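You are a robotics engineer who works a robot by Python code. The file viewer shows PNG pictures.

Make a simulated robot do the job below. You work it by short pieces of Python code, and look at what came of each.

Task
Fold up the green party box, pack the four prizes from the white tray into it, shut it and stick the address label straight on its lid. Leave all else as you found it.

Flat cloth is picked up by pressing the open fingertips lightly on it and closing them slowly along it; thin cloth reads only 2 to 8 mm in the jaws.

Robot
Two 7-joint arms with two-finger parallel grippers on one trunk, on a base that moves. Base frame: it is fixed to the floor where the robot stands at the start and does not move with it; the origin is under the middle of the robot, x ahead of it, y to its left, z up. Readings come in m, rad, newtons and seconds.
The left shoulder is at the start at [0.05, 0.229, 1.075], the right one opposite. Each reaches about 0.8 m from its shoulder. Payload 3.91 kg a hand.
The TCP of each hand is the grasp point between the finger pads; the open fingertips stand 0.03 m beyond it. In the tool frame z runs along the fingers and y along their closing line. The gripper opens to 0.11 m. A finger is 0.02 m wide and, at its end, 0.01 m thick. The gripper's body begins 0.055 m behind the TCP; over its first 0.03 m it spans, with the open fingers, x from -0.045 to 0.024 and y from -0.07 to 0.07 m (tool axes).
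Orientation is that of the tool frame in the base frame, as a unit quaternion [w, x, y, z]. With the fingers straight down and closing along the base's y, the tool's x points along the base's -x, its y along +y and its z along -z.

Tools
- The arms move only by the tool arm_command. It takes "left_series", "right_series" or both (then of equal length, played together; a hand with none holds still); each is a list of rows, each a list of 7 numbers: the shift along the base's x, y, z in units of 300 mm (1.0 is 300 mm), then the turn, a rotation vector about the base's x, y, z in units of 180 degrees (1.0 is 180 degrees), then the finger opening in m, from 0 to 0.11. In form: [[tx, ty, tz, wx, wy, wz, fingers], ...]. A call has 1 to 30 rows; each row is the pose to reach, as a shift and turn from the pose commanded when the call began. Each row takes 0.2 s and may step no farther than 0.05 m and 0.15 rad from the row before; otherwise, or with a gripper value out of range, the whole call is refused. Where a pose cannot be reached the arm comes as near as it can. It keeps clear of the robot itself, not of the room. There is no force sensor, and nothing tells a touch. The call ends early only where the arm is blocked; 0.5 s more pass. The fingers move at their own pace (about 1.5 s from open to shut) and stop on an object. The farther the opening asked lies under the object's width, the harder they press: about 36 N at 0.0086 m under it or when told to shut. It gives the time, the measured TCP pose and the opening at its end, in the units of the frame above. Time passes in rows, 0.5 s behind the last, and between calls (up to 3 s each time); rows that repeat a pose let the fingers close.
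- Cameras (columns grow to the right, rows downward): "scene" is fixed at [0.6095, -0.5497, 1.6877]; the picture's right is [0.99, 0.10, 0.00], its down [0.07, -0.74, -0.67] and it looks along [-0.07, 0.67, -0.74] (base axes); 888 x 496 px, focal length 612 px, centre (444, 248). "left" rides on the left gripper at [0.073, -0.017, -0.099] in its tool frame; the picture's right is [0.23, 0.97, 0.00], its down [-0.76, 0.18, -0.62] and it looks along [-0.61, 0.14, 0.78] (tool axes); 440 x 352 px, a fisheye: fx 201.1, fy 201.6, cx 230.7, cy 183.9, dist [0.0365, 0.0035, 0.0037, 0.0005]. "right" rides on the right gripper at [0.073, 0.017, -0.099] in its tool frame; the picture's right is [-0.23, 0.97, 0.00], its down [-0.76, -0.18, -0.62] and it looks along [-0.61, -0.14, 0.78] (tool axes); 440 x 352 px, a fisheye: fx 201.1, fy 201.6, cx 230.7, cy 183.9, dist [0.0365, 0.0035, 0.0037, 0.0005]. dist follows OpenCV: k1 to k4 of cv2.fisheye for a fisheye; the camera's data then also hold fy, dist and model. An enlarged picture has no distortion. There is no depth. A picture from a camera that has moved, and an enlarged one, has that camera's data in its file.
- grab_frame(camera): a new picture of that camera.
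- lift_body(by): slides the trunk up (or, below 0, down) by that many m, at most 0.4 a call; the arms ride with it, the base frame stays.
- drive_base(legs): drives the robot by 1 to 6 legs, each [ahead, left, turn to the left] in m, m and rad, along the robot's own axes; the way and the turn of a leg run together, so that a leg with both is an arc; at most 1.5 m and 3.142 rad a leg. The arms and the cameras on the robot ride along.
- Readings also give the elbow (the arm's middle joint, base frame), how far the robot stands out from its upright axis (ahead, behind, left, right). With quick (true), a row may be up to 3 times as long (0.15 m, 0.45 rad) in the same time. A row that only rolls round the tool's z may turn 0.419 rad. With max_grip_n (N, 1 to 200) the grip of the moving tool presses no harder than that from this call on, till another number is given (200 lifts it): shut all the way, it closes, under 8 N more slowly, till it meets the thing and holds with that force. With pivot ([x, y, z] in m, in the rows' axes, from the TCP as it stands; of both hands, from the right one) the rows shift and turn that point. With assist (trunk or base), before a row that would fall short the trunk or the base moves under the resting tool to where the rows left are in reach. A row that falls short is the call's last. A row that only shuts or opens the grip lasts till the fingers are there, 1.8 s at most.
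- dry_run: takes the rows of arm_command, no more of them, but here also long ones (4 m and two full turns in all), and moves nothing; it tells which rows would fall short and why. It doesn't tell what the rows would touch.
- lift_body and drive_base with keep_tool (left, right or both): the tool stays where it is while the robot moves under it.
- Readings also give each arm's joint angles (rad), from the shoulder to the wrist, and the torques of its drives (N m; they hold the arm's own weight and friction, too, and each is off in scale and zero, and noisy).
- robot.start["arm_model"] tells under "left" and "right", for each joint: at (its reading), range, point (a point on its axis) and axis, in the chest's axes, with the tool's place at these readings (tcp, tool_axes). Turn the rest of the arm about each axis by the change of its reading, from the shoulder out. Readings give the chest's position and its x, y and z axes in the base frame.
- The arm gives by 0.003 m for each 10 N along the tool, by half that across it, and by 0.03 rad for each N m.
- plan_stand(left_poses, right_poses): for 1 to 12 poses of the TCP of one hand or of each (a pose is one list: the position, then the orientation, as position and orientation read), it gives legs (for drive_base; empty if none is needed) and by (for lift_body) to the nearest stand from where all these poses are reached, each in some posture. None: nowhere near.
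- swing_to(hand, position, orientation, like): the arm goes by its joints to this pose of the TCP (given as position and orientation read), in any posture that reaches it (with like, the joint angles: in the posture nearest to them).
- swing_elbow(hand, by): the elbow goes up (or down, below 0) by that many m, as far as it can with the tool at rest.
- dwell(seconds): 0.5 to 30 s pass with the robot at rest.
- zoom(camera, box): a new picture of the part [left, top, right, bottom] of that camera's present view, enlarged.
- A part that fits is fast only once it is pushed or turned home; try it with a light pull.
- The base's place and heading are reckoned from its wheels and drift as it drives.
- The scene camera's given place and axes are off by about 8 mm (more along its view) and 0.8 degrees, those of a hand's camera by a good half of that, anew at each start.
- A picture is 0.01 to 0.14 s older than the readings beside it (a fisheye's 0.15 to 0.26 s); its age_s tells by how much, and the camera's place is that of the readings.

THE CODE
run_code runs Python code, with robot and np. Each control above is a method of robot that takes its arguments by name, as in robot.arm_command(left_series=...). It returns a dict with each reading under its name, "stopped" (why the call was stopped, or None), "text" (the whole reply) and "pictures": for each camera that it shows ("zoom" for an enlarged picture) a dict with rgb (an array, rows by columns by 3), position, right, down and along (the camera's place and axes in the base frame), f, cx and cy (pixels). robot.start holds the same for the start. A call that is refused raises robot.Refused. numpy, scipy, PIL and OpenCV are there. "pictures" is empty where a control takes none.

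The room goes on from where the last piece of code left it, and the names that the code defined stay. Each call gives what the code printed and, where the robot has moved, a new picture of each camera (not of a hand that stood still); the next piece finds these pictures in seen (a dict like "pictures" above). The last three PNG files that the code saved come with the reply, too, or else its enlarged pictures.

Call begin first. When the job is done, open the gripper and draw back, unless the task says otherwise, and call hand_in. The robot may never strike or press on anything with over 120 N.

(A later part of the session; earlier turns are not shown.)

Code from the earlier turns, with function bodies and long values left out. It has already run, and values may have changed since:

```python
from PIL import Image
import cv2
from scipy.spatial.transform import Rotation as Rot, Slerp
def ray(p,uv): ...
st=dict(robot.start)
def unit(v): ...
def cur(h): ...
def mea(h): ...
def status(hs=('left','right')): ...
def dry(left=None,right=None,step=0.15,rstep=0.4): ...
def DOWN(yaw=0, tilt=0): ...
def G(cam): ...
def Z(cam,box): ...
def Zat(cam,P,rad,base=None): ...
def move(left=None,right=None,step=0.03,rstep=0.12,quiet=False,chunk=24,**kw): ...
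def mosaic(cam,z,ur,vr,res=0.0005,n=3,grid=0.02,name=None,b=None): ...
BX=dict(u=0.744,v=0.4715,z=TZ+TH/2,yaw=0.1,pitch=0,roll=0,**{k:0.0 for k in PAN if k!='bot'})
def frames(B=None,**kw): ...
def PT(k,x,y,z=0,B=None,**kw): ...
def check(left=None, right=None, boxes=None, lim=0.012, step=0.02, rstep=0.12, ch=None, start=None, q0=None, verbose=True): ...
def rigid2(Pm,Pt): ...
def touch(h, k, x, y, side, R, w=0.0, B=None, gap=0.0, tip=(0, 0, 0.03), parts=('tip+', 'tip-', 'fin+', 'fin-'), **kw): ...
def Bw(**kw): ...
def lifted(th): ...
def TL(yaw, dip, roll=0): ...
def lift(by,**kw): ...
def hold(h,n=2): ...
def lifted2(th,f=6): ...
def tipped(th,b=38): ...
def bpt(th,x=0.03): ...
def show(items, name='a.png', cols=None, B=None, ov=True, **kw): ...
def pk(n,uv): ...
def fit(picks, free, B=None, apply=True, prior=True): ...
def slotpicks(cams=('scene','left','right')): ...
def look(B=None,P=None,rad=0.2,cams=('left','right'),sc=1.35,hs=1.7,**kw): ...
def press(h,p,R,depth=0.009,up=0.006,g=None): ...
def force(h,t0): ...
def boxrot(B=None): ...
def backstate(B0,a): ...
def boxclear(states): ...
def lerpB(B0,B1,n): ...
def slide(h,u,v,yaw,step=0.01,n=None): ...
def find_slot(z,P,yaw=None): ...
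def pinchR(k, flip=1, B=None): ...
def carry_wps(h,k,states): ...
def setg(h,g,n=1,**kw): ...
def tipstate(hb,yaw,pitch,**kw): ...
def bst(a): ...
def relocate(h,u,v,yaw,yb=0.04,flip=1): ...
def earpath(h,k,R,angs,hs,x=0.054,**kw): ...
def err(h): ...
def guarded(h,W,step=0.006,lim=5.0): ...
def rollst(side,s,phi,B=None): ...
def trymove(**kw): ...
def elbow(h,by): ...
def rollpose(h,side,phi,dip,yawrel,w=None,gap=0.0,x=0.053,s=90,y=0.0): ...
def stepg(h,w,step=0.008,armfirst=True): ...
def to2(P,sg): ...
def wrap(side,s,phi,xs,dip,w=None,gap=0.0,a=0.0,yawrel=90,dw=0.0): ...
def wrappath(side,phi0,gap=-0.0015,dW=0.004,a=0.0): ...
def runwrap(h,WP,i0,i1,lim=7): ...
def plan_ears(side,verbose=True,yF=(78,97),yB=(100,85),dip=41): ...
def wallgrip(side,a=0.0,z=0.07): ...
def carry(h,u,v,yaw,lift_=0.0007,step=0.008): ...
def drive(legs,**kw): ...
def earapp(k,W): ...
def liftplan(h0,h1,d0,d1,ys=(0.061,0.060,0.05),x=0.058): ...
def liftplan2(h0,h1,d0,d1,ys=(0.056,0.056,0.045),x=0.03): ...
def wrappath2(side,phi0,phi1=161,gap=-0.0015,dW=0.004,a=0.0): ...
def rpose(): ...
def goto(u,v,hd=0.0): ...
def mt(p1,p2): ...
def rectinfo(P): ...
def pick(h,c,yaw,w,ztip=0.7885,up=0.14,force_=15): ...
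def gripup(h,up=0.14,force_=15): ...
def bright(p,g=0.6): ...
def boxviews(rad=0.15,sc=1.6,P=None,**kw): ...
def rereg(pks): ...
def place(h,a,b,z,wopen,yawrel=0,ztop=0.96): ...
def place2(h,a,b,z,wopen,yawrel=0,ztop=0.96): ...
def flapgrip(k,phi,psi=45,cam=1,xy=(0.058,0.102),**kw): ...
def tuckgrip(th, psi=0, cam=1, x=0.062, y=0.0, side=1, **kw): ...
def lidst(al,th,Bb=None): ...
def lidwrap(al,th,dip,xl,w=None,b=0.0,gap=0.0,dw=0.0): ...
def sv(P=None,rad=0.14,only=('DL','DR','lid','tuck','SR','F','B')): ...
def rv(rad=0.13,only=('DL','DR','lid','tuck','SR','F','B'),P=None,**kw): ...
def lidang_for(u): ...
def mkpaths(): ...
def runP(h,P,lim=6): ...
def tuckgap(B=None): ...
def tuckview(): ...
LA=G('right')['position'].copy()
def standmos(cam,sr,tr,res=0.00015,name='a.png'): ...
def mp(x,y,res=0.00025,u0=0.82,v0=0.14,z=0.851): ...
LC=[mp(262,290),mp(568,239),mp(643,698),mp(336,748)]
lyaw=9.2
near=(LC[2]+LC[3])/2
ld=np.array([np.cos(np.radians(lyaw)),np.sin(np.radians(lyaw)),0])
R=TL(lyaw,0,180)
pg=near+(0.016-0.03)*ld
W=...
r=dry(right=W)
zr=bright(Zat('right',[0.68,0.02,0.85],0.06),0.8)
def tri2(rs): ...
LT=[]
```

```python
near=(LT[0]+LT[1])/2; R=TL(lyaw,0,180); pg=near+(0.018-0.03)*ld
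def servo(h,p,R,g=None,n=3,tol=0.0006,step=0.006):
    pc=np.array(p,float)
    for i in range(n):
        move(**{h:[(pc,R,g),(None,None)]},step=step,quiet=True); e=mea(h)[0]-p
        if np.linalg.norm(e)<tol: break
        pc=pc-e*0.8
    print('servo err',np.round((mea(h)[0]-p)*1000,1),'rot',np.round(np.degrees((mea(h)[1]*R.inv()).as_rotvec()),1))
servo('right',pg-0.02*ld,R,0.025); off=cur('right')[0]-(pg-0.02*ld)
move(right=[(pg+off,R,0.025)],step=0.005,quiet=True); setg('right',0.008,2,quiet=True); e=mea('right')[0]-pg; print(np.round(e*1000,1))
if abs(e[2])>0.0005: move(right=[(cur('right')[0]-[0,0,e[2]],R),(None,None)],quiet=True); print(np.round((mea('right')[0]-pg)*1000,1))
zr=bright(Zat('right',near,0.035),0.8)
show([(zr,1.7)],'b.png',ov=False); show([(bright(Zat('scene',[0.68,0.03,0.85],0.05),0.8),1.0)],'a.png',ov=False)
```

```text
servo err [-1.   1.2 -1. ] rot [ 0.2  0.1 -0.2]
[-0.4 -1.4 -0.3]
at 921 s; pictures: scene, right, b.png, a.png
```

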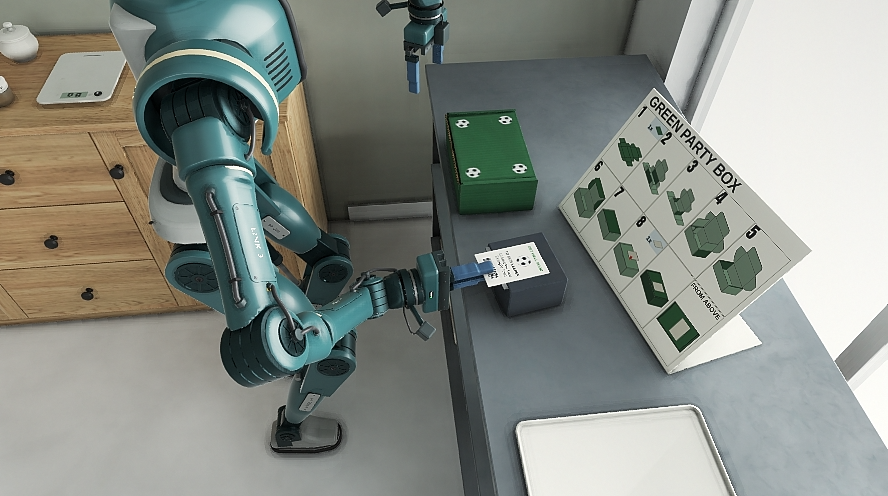

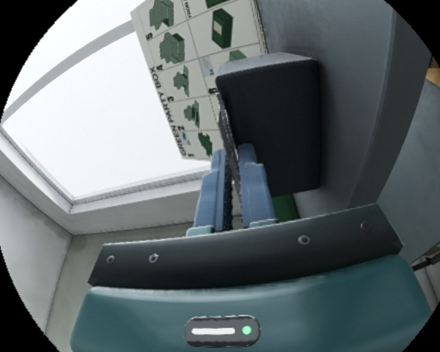

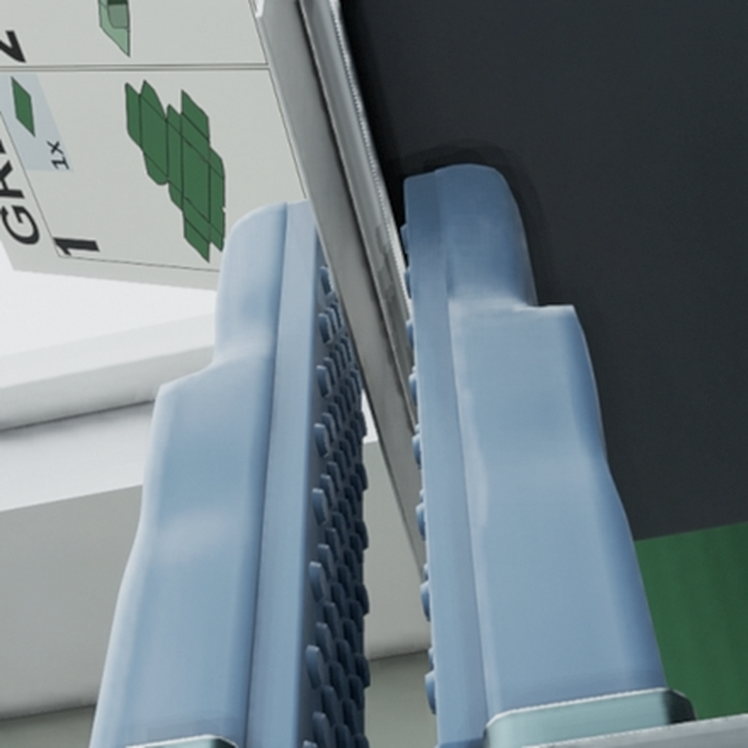

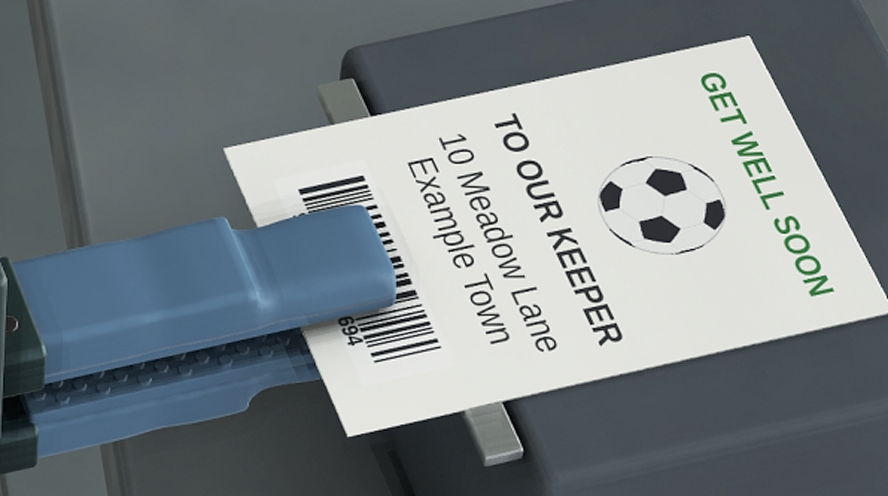

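```python
setg('right',0.0,2); p0,R=cur('right'); pgm=mea('right')
def lv(P=None,rad=0.06):
    P=mea('right')[0]+mea('right')[1].apply([0,0,0.06]) if P is None else P
    show([(bright(Zat('right',P,0.06),0.8),1.5)],'b.png',ov=False); show([(bright(Zat('scene',P+[0.005,0,0],rad),0.8),1.2)],'a.png',ov=False)
for s in (0.003,0.006,0.010):
    move(right=[(p0-s*ld+[0,0,0.4*s],R),(None,None)],step=0.002,quiet=True); print(s,np.round((mea('right')[0]-cur('right')[0])*1000,1),st['right_grip_width'])
lv()
```

```text
right pos [0.6277 0.0158 0.8547] err mm [ 1.1 -0.6  2. ] rot err [ 0.1 -0.3 -0.1] w 0.0 q [ 0.33  1.08 -1.36  1.89 -1.35 -1.04  0.72] elb [ 0.32 -0.22  1.04]
0.003 [ 0.1 -1.3  1.1] 0.0
0.006 [ 1.1 -1.8  1.4] 0.0
0.01 [ 0.  -0.1  0.2] 0.0
at 925 s; pictures: scene, right, b.png, a.png
```

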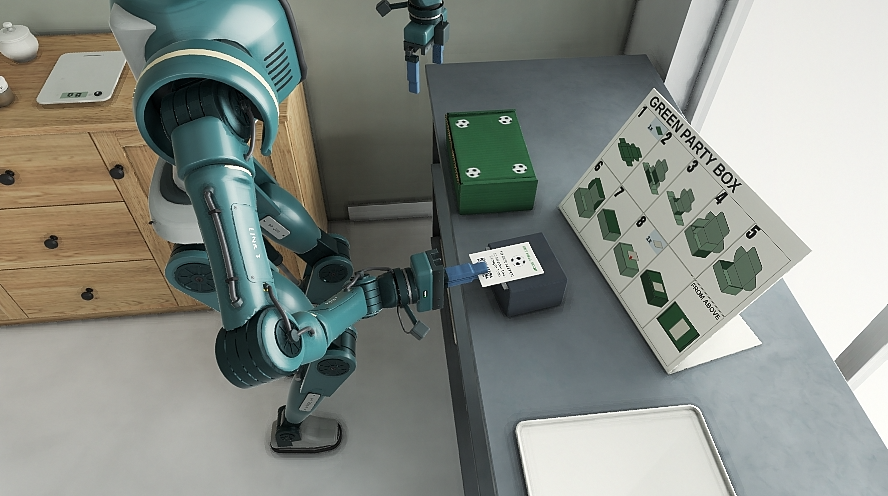

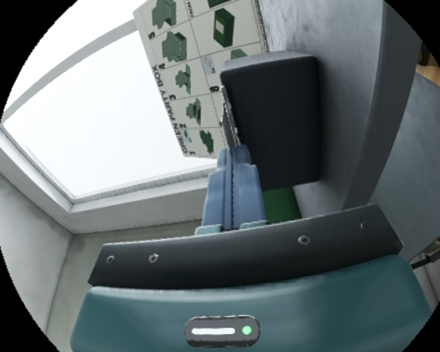

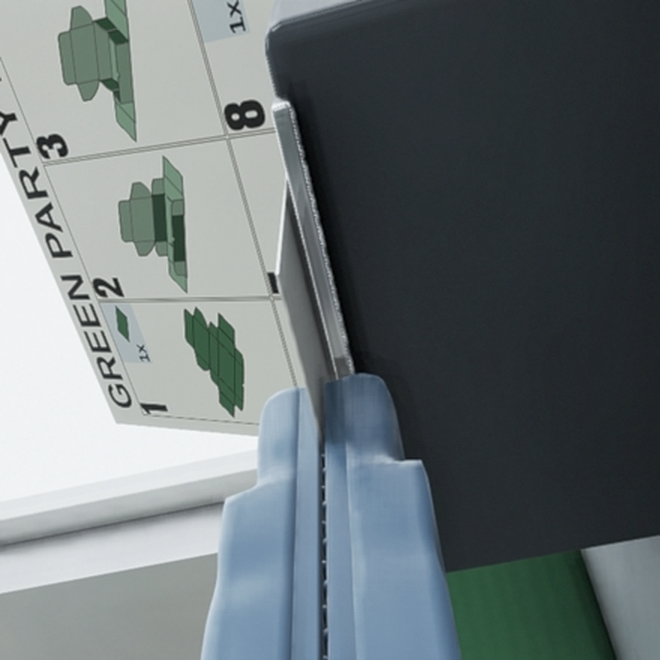

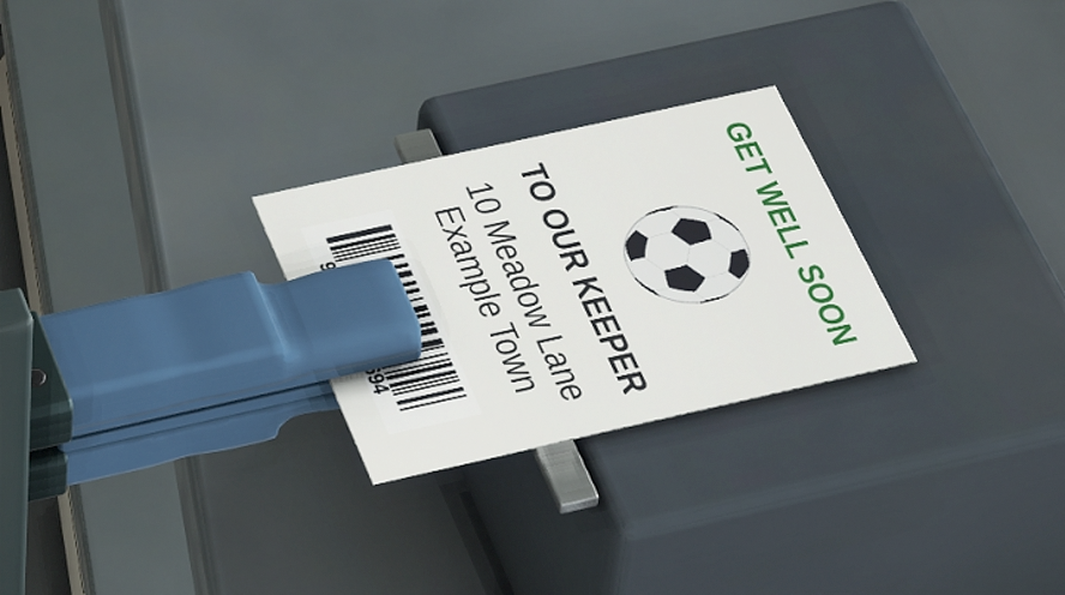

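```python
move(right=[(p0-0.025*ld+[0,0,0.015],R)],step=0.003,quiet=True); move(right=[(p0-0.03*ld+[0,0,0.06],R)],step=0.007); hold('right',2)
lv(rad=0.07)
```

```text
right pos [0.5981 0.0114 0.9125] err mm [ 1.1 -0.1 -0.2] rot err [ 0.2  0.2 -0.1] w 0.0 q [ 0.3   1.25 -1.33  2.15 -1.27 -1.07  0.62] elb [ 0.3  -0.24  1.08]
right pos [0.5982 0.0113 0.9126] err mm [ 1.2 -0.3 -0.1] rot err [ 0.1 -0.  -0. ] w 0.0 q [ 0.3   1.25 -1.33  2.15 -1.27 -1.07  0.63] elb [ 0.3  -0.24  1.08]
at 929 s; pictures: scene, right, b.png, a.png
```

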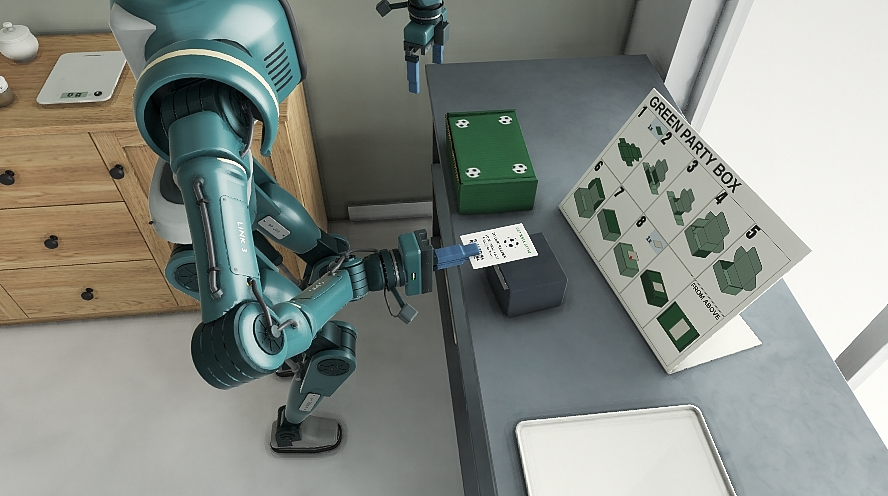

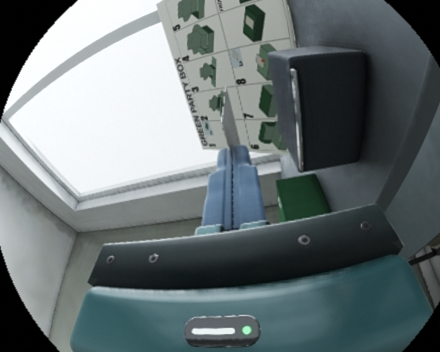

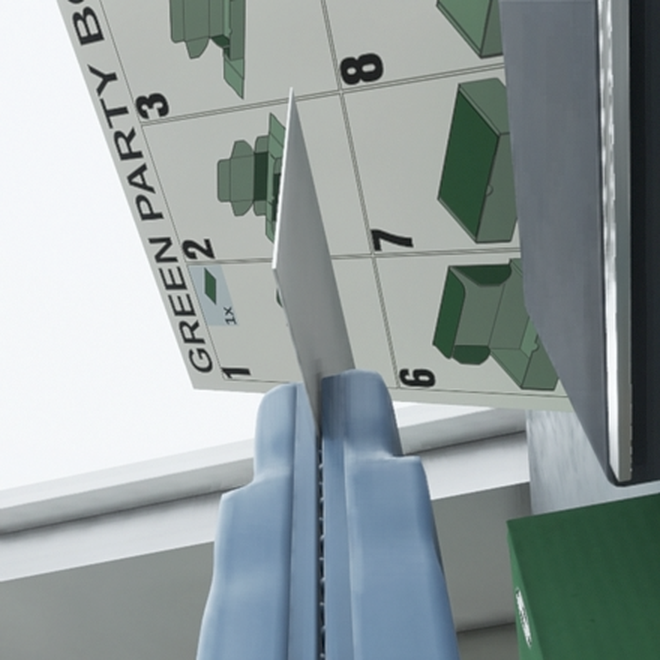

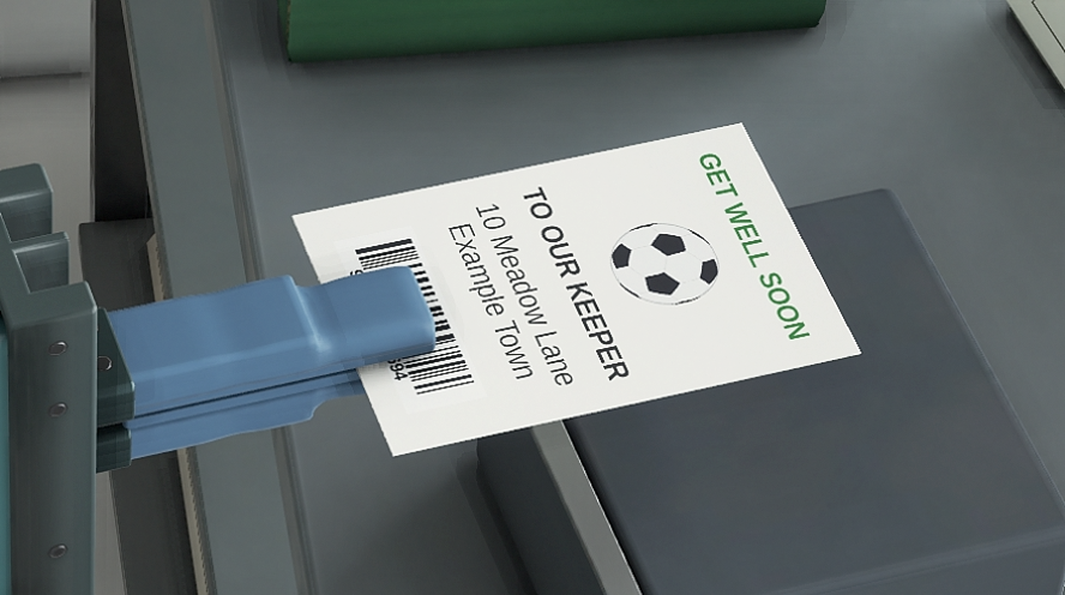

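```python
LW,LL=0.0765,0.116
def labpose(tau,a=0.0,b=-0.020,h=0.0,dyaw=0.0,lat=0.0,dep=0.012):
    # TCP pose so that the label's far edge lies h above the lid where it belongs
    R=TL(BX['yaw']+dyaw,tau,180); f=R.apply([0,0,1]); Fb=frames()['bot']
    far=PT('bot',a+LL/2,b,0); far[2]=ZL+h
    return far-f*(LL+dep)-lat*Fb[:3,1],R
ZL=0.8650
p,R=labpose(8.5,h=0.03); pc,Rc=cur('right')
Wr=[(np.array([0.60,0.14,0.925]),TL(5,6,180)),(p+[-0.01,0,0.01],R),(p,R)]
Rp=Rot.from_euler('y',-15,degrees=True)*DOWN(-90,22); print(np.round(Rp.apply([0,0,1]),2))
Wl=[(np.array([0.70,0.44,0.98]),Rp,0.11)]
check(right=Wr,lim=0.02); r=dry(right=Wr+[labpose(8.5),(labpose(8.5)[0]-[0.04,0,0],R)]); assert 'every row' in r['text']
r=dry(left=Wl+[(np.array([0.77,0.335,0.895]),Rp)]); assert 'every row' in r['text']
move(left=Wl,step=0.025); hold('left',1)
mosaic('left',0.864,(0.61,0.82),(0.20,0.49),res=0.0003,n=2,name='a.png');
```

```text
[ 0.24 -0.37 -0.9 ]
H.- 33@1
right end q [ 0.22  0.01 -1.09  1.72 -1.11 -1.2  -0.32]
every row is in reach
every row is in reach
left pos [0.6981 0.4399 0.9797] err mm [-1.9 -0.1 -0.3] rot err [ 0.   0.1 -0. ] w 0.1099 q [ 1.56  0.89 -1.68  1.81  1.58 -1.   -0.73] elb [0.46 0.73 1.19]
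left pos [0.6979 0.4398 0.9796] err mm [-2.1 -0.2 -0.4] rot err [-0.1  0.2  0. ] w 0.1099 q [ 1.56  0.89 -1.68  1.82  1.58 -1.   -0.72] elb [0.46 0.74 1.19]
at 931 s; pictures: scene, left, a.png
```

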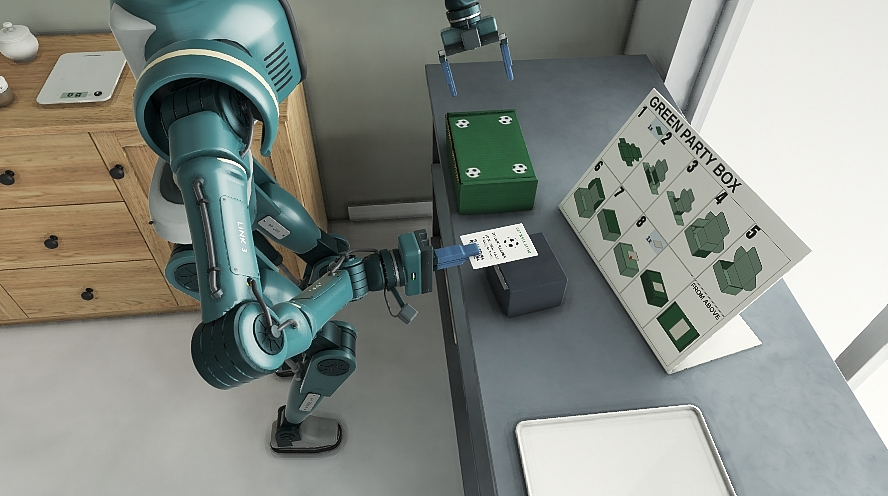

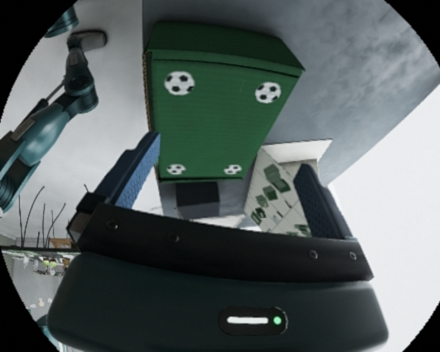

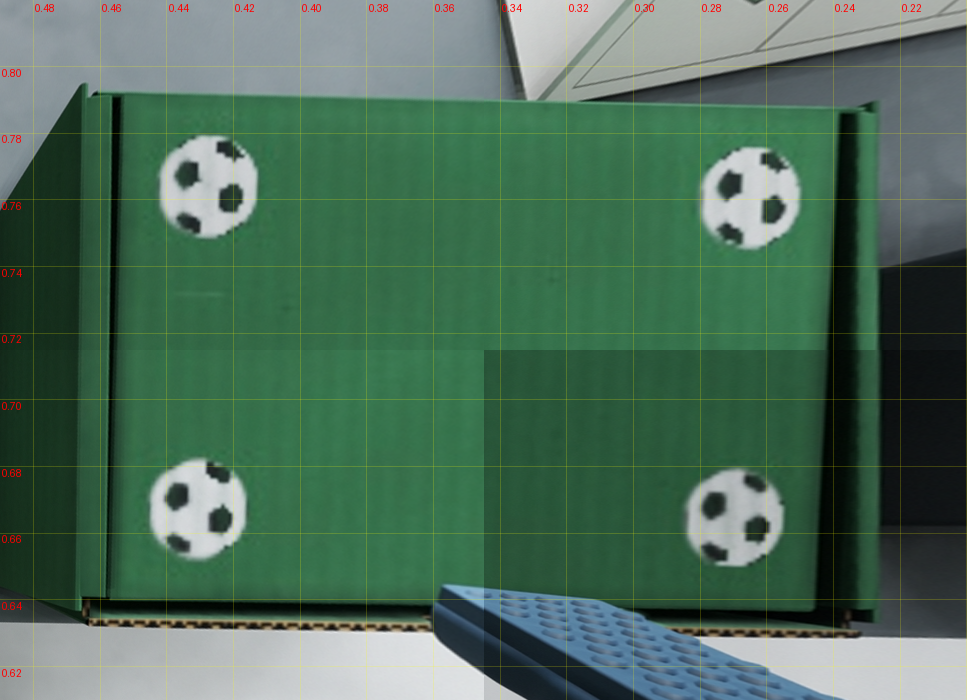

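```python
print(BX)
status()
```

```text
{'u': 0.7153275366359717, 'v': 0.34753845072883, 'z': np.float64(0.7815), 'yaw': -0.5700348937069953, 'pitch': np.float64(0.0), 'roll': np.float64(0.0), 'F': 89.43121693034516, 'B': 89.5, 'FL': np.float64(91.11196935886242), 'FR': np.float64(90.0), 'BL': np.float64(90.05868688743905), 'BR': np.float64(90.0), 'lid': 91.5, 'DL': 99, 'DR': 100.84541705442271, 'tuck': 90, 'SL': np.float64(90.0), 'SR': np.float64(90.0), 'TL': np.float64(90.0), 'TR': np.float64(90.0), 'IL': np.float64(90.0), 'IR': np.float64(90.0)}
left pos [0.6979 0.4398 0.9796] err mm [-2.1 -0.2 -0.4] rot err [-0.1  0.2  0. ] w 0.1099 q [ 1.56  0.89 -1.68  1.82  1.58 -1.   -0.72] elb [0.46 0.74 1.19]
right pos [0.5982 0.0113 0.9125] err mm [ 1.2 -0.3 -0.2] rot err [ 0.1 -0.  -0. ] w 0.0 q [ 0.3   1.25 -1.33  2.15 -1.27 -1.07  0.63] elb [ 0.3  -0.24  1.08]
at 931 s; pictures: none, as the robot has not moved
```

```python
b=G('scene'); Image.fromarray(b['rgb'].astype(np.uint8)).resize((1776,992),Image.BICUBIC).save('a.png')
```

```text
at 931 s; pictures: a.png
```

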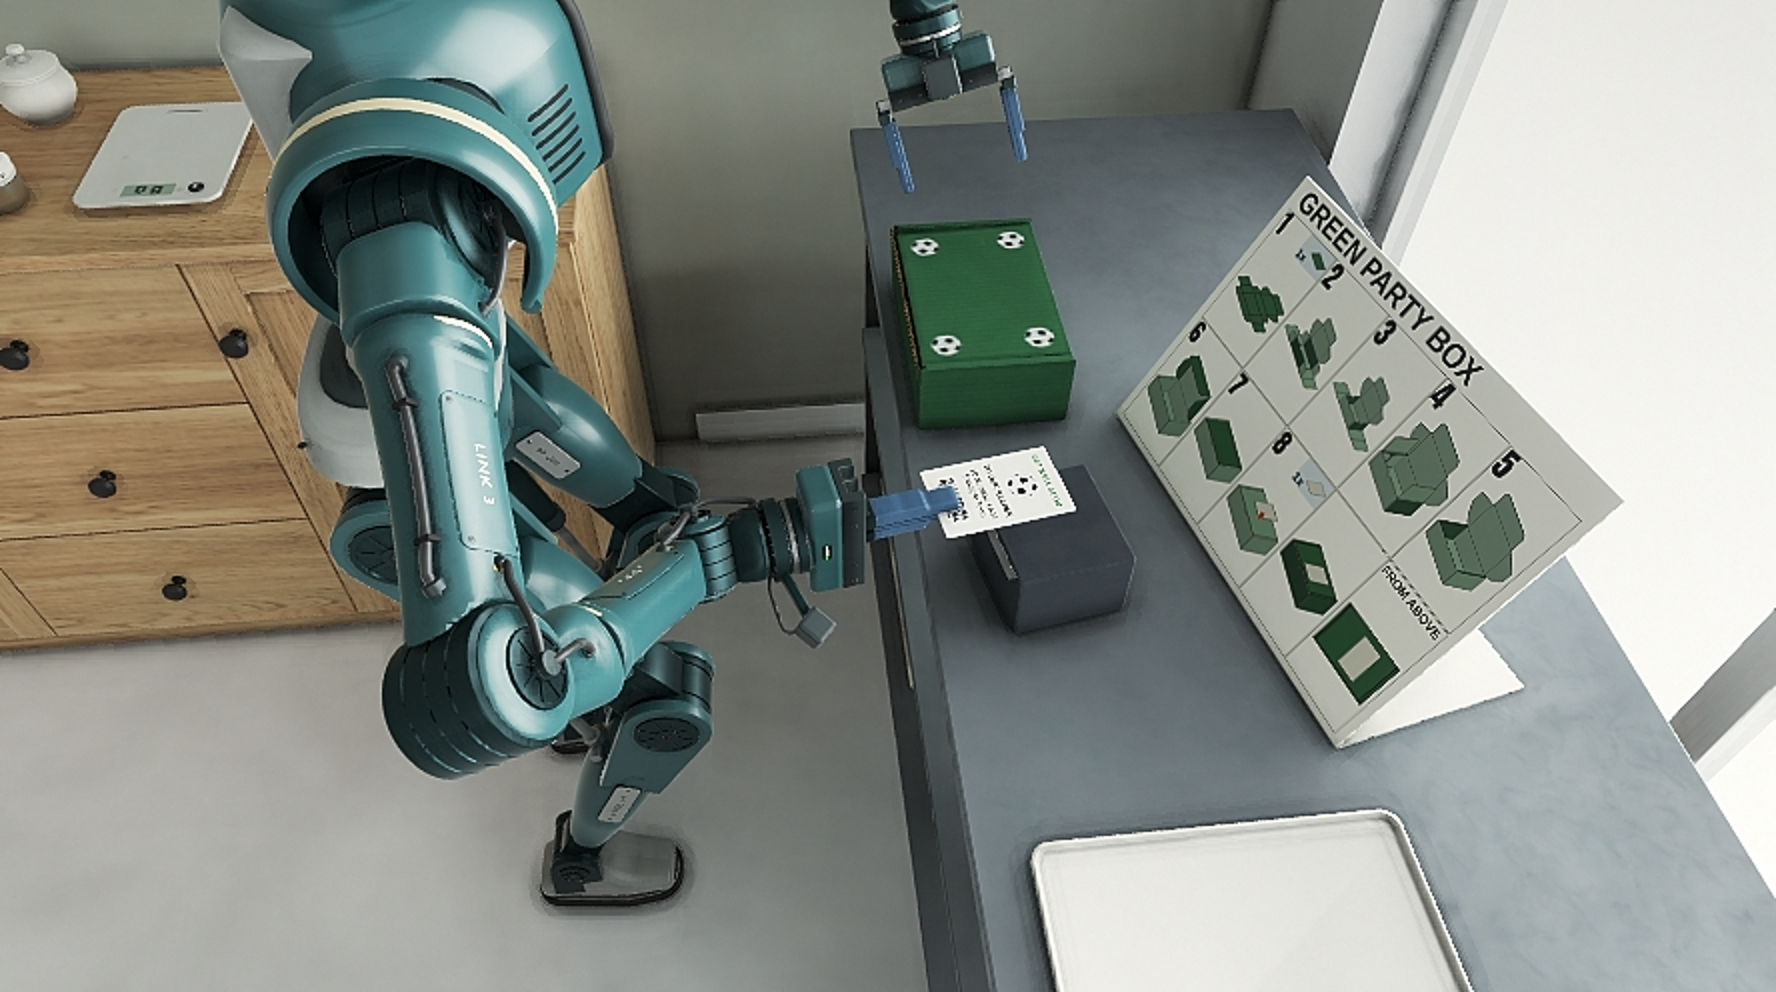

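```python
z1=Z('scene',[610,240,760,375])
im=z1['rgb'].astype(np.uint8); print(im.shape)
Image.fromarray(im).resize((im.shape[1]*2,im.shape[0]*2),Image.BICUBIC).save('a.png')
```

```text
(496, 888, 3)
at 931 s; pictures: a.png
```

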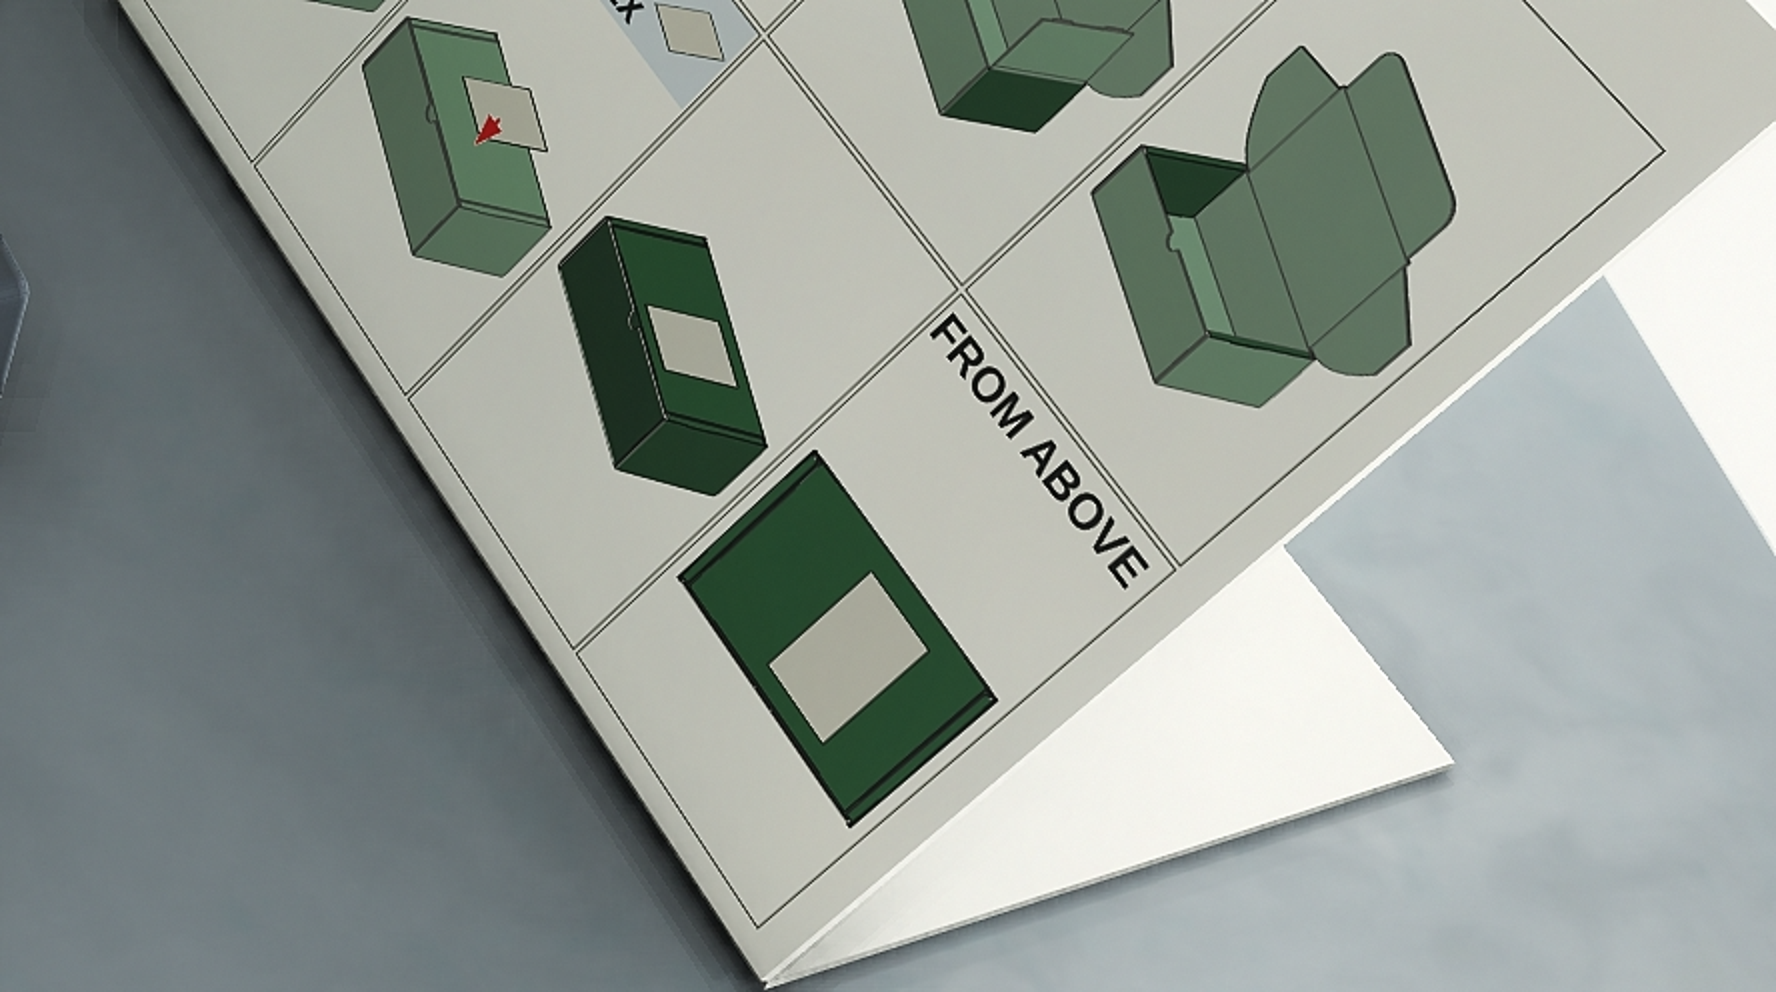

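```python
Hs=cv2.getPerspectiveTransform(np.float32([[815,451],[997,700],[850,826],[678,577]]),np.float32([[.08,.12],[.08,-.12],[-.08,-.12],[-.08,.12]]))
q=cv2.perspectiveTransform(np.float32([[[871,571],[929,651],[823,744],[767,664]]]),Hs)[0]; print(q,q.mean(0))
BX.update(u=0.7125,v=0.3465,yaw=-1.1)
p,R=labpose(8.5,h=0.03,lat=0.0015)
print(p)
Wr=[((0.60,0.14,0.925),TL(5,6,180)),(p+[-0.01,0,0.01],R),(p,R)]
check(right=Wr)
move(right=Wr,step=0.02)
b=G('left')
show([(bright(Zat('scene',PT('bot',0,0,0.085),0.13),0.8),1.5)],'a.png',ov=False)
mosaic('left',0.864,(0.60,0.82),(0.20,0.49),res=0.0003,name='b.png')
```

```text
[[ 0.0587  0.0183]
 [ 0.0586 -0.0583]
 [-0.0591 -0.0585]
 [-0.0593  0.0183]] [-0.0003 -0.02  ]
[0.6435 0.3263 0.9139]
clear
right end q [ 0.21  0.01 -1.08  1.73 -1.12 -1.21 -0.32]
right pos [0.6428 0.3244 0.9119] err mm [-0.7 -1.9 -2. ] rot err [ 0.1 -0.1 -0.1] w 0.0 q [ 0.47  0.11 -1.35  1.73 -0.91 -1.46 -0.16] elb [0.4  0.03 0.91]
at 936 s; pictures: scene, right, a.png, b.png
```

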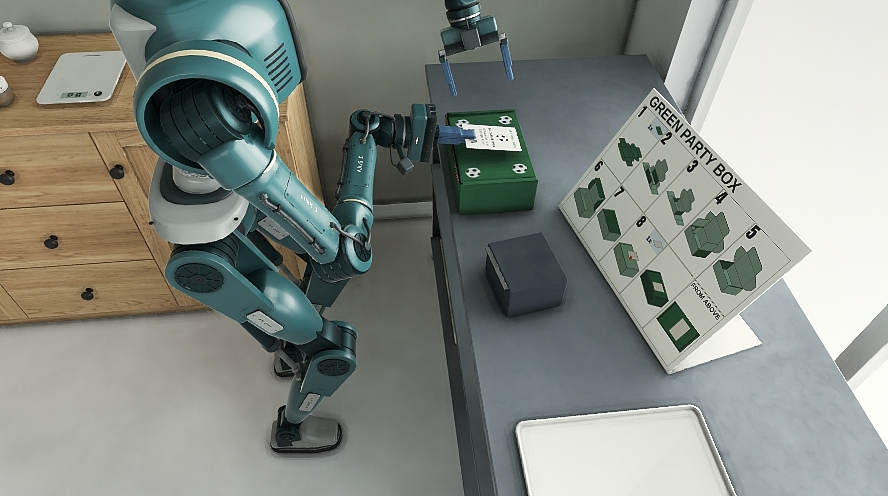

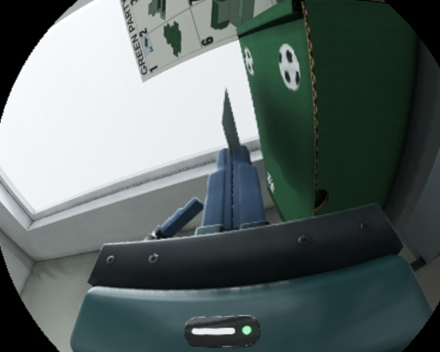

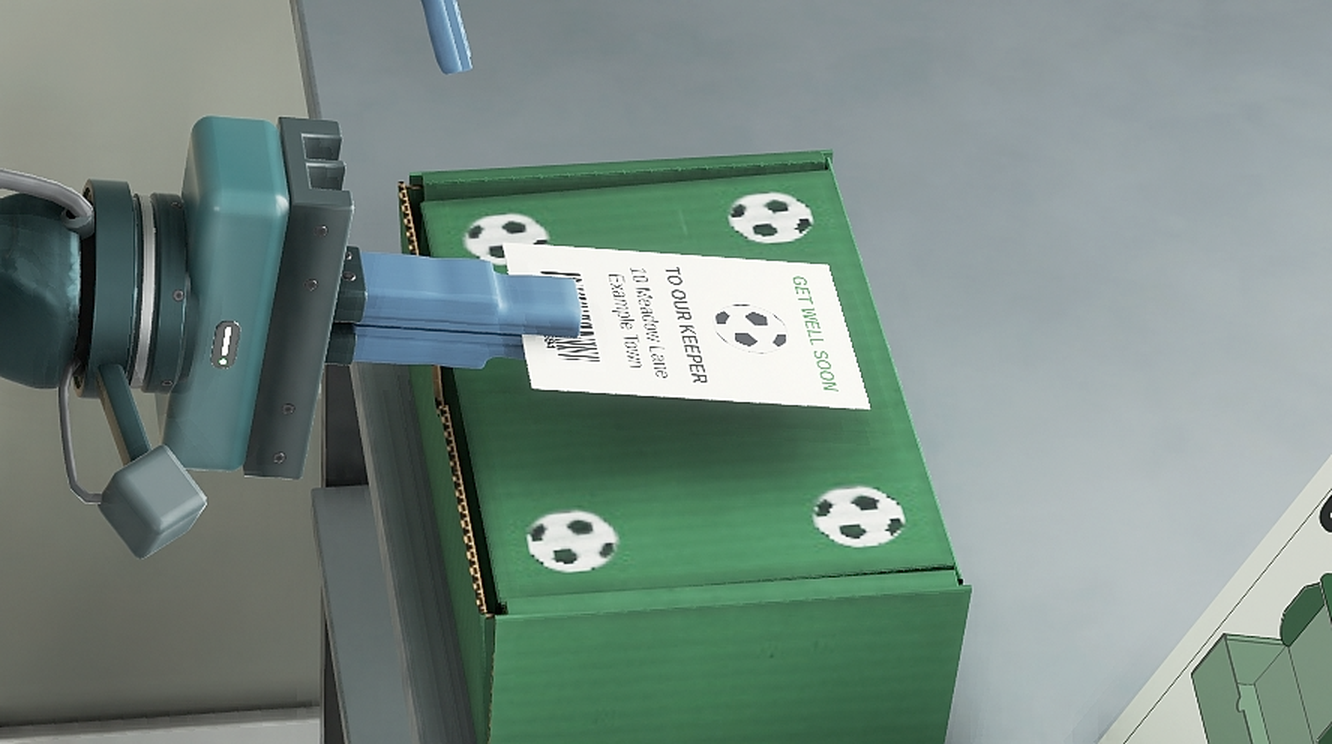

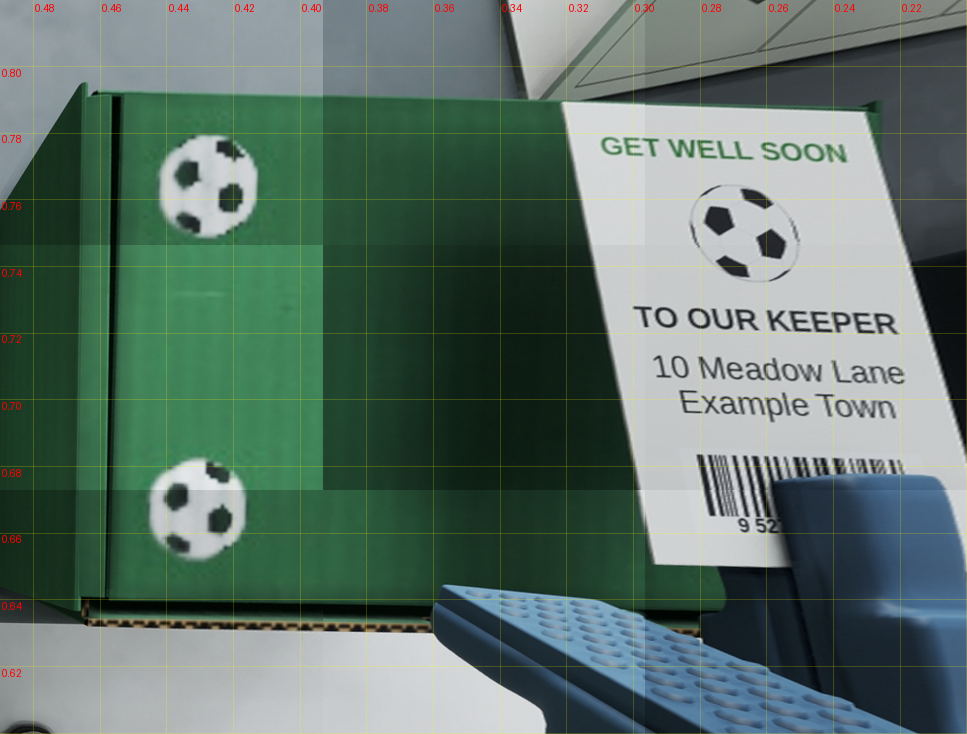

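```python
p,R=labpose(8.5,h=0.008,lat=0.0015)
servo('right',p,R)
zs=Zat('scene',PT('bot',0,0,0.085)+[0.005,0.003,0],0.11)
show([(bright(zs,0.9),2.0)],'a.png',ov=False)
mosaic('left',0.864,(0.60,0.82),(0.20,0.49),res=0.0003,name='b.png')
```

```text
servo err [-0.1 -0.3  0.1] rot [ 0.2  0.1 -0.2]
at 937 s; pictures: scene, right, a.png, b.png
```

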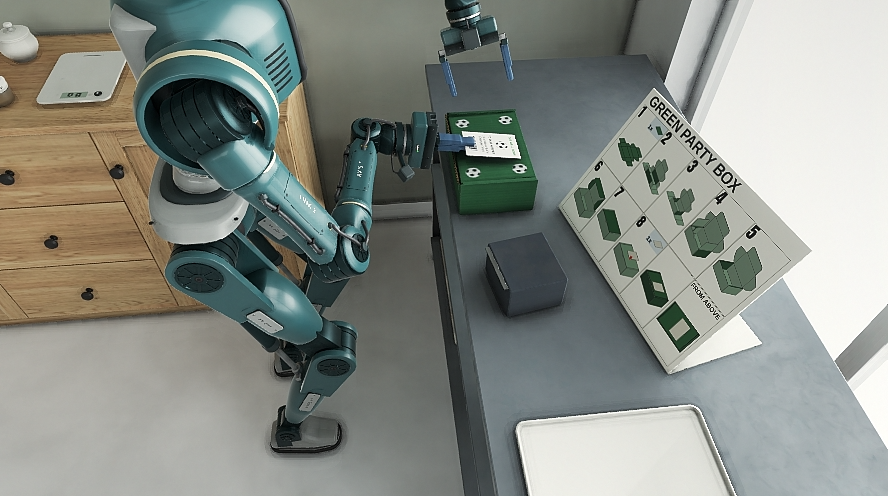

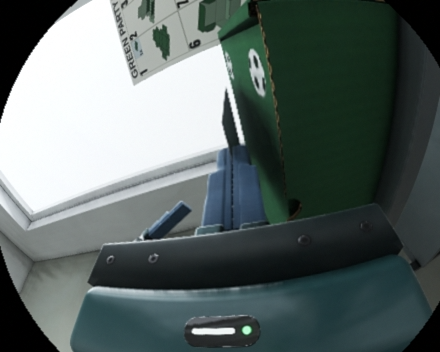

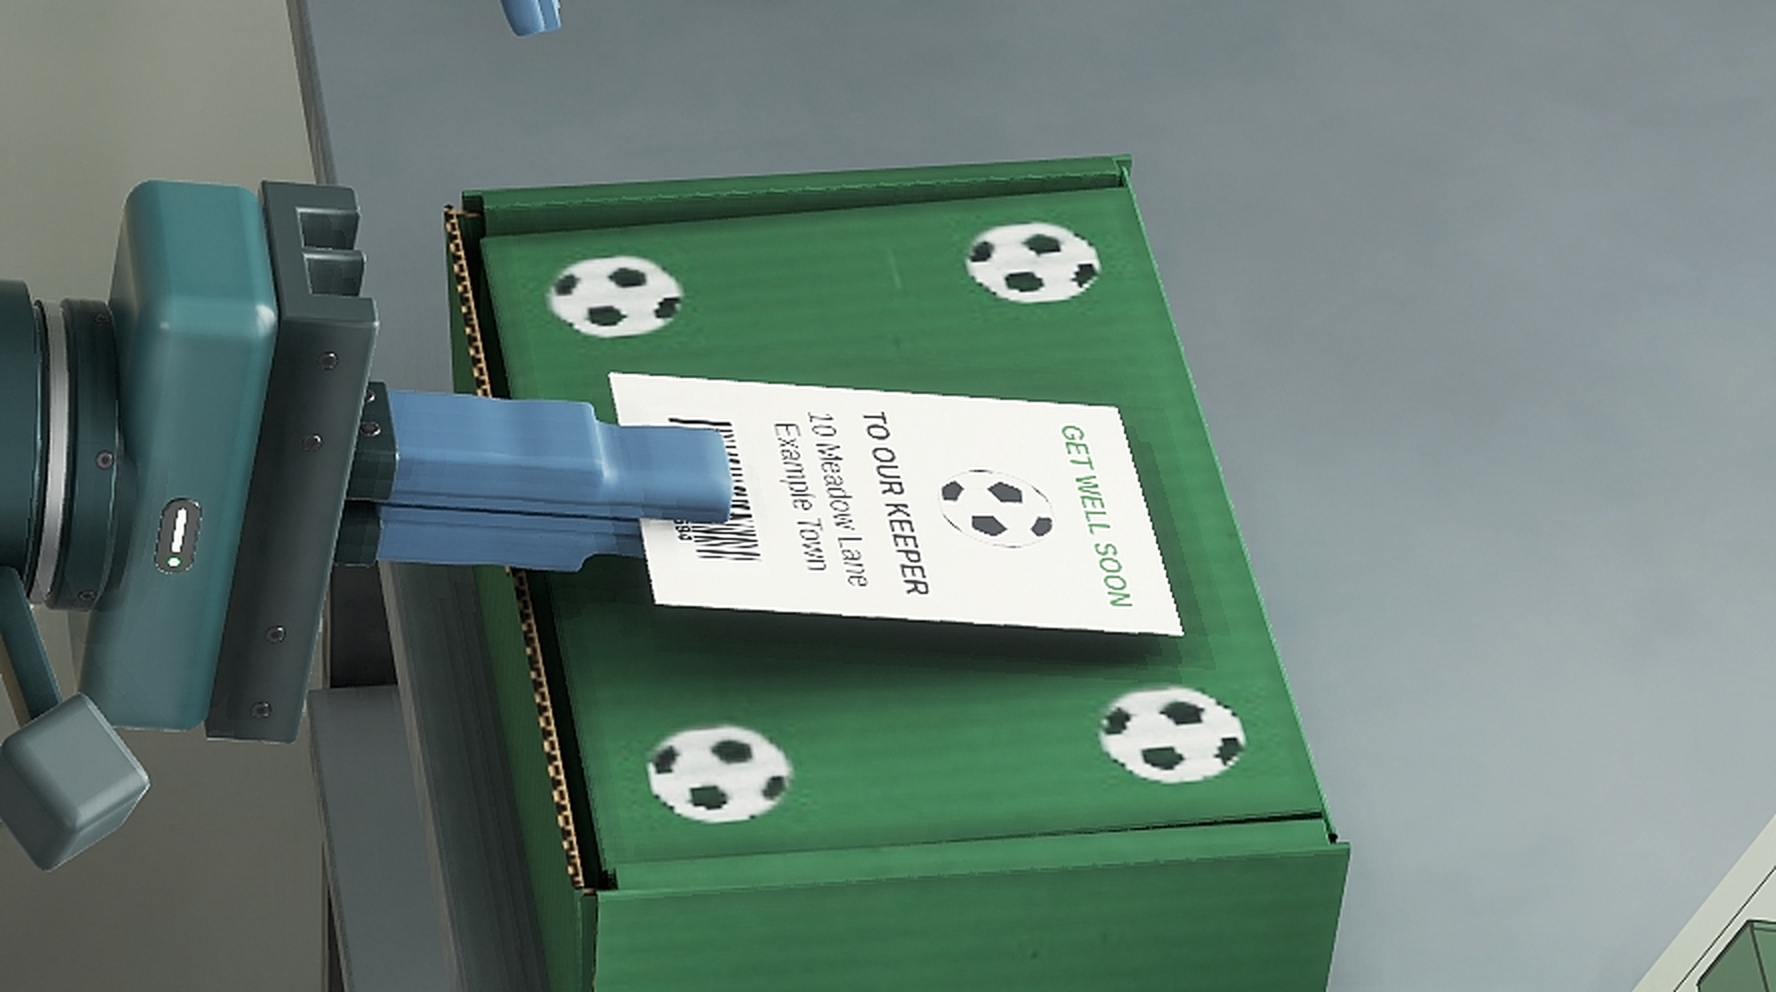

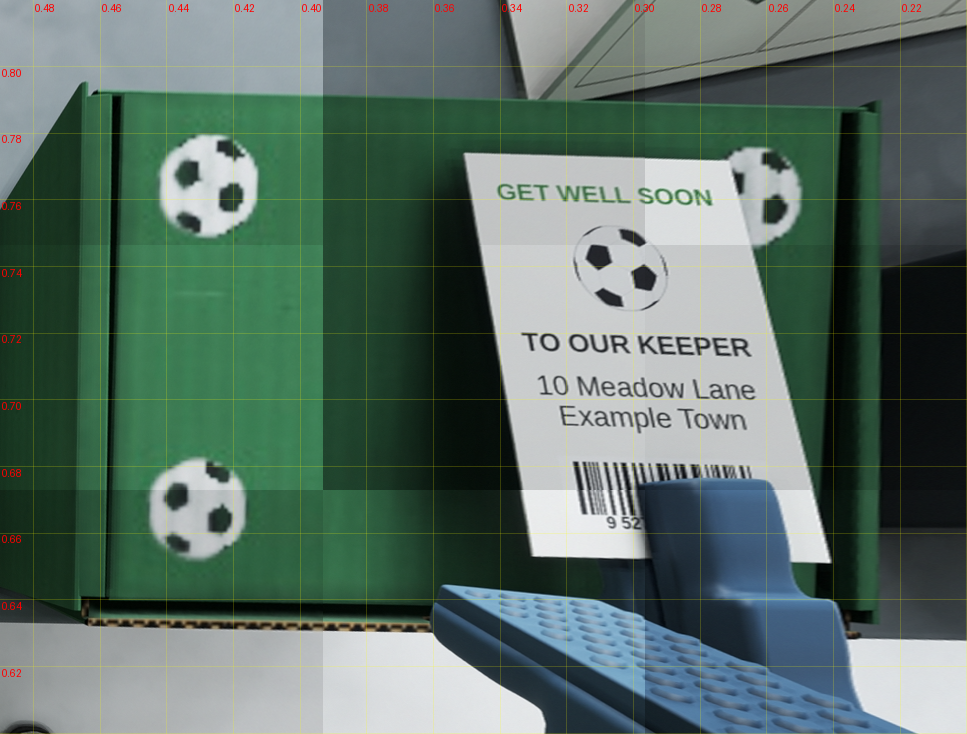

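```python
cl=np.array(G('left')['position'])
def mray(px,z=0.864,ur=0.82,vr=0.49,res=0.0003):
    X=np.array([ur-px[1]*res,vr-px[0]*res,z]); d=X-cl; return cl,d/np.linalg.norm(d)
def sray(px):
    p_,uv=pk('a',px); return ray(p_,uv)
def inter(r1,r2):
    A=np.stack([r1[1],-r2[1]],1); t=np.linalg.lstsq(A,r2[0]-r1[0],rcond=None)[0]
    a=r1[0]+t[0]*r1[1]; b=r2[0]+t[1]*r2[1]; return a,b
def atz(r,z): return r[0]+r[1]*(z-r[0][2])/r[1][2]
pairs={'lab FarL':((1118,407),(464,153)),'lab FarR':((1183,635),(729,160)),'lab NearL':((609,373),(532,556)),'lab NearR':((655,604),(831,563)),
 'ballBL':((1033,263),(208,186)),'ballFL':((615,296),(197,509)),'ballBR':((1172,734),(752,197)),'wallBL':((1131,155),(85,83)),'wallBR':((1350,844),(881,101))}
for k,(s,m) in pairs.items():
    a,b=inter(sray(s),mray(m)); print(k,a,b)
print('scene only')
W4=np.array([atz(sray(x),0.868) for x in [(463,192),(1131,155),(597,894),(1350,844)]]); print(W4,W4.mean(0))
B4=np.array([atz(sray(x),z) for x,z in [((615,296),.862),((1033,263),.865),((720,774),.862),((1172,734),.865)]]); print(B4,B4.mean(0))
L4=np.array([atz(sray(x),z) for x,z in [((609,373),.8905),((1118,407),.8735),((655,604),.8905),((1183,635),.8735)]]); print(L4,L4.mean(0))
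for n_,Q in (('wall',W4),('ball',B4),('lab',L4)):
    d=(Q[1]+Q[3]-Q[0]-Q[2]); e=(Q[0]+Q[1]-Q[2]-Q[3]); print(n_,np.degrees(np.arctan2(d[1],d[0])),np.degrees(np.arctan2(-e[0],e[1])))
```

```text
lab FarL [0.7703 0.3631 0.876 ] [0.7675 0.3628 0.8746]
lab FarR [0.7693 0.2872 0.8754] [0.766  0.2869 0.8739]
lab NearL [0.6573 0.3652 0.8924] [0.6551 0.3655 0.8922]
lab NearR [0.6563 0.2889 0.892 ] [0.6533 0.2892 0.8917]
ballBL [0.7645 0.4287 0.866 ] [0.7634 0.4286 0.8655]
ballFL [0.6688 0.43   0.863 ] [0.6673 0.4302 0.8629]
ballBR [0.7637 0.2664 0.8665] [0.7603 0.2661 0.8651]
wallBL [0.7945 0.4658 0.8668] [0.7935 0.4656 0.8662]
wallBR [0.7932 0.2283 0.8673] [0.7889 0.2278 0.8651]
scene only
[[0.6383 0.4653 0.868 ]
 [0.794  0.4642 0.868 ]
 [0.6367 0.2285 0.868 ]
 [0.7929 0.2275 0.868 ]] [0.7155 0.3464 0.868 ]
[[0.669  0.4314 0.862 ]
 [0.7649 0.4301 0.865 ]
 [0.6684 0.2687 0.862 ]
 [0.7642 0.2681 0.865 ]] [0.7166 0.3495 0.8635]
[[0.6577 0.3676 0.8905]
 [0.7711 0.3662 0.8735]
 [0.6567 0.2906 0.8905]
 [0.77   0.2894 0.8735]] [0.7139 0.3285 0.882 ]
wall -0.3884075426133881 -0.3199434264695571
ball -0.5519501974644512 -0.21093814744767328
lab -0.6786410070300685 -0.8177440853207382
at 937 s; pictures: none, as the robot has not moved
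```

```python
pR,RR=labpose(8.5,a=0.003,b=-0.0187,h=0.002,dyaw=0.3,lat=0.0015)
servo('right',pR,RR)
# lowest corner of the shut left fingertips
cs=np.array([[x,y,0.029] for x in (-0.008,0.008) for y in (-0.008,0.008)])
w=Rp.apply(cs); low=w[np.argmin(w[:,2])]; print(w,low)
tgt=PT('bot',0.003+LL/2-0.009,-0.0187,0); tgt[2]=ZL+0.0015
pL=tgt-low; print(tgt,pL)
Wl=[(cur('left')[0]+[0.02,0,0],Rp,0.0),(pL+[0,0.03,0.05],Rp,0.0),(pL+[0,0,0.012],Rp,0.0)]
check(left=Wl)
```

```text
servo err [-0.2 -0.9 -0.3] rot [0.2 0.1 0.2]
[[-0.0015 -0.0183 -0.0251]
 [ 0.0139 -0.0183 -0.021 ]
 [ 0.     -0.0034 -0.0309]
 [ 0.0155 -0.0034 -0.0268]] [ 0.     -0.0034 -0.0309]
[0.7641 0.3268 0.8665] [0.7641 0.3303 0.8974]
R.fin+-F 6@0; R.fin+-lid 7@0; R.fin+-tuck 9@0; R.tip+-lid 9@0; L.tip--lid 12@2
left end q [ 1.21  0.45 -1.37  1.39  1.3  -1.09 -0.73]
at 939 s; pictures: scene, right
```

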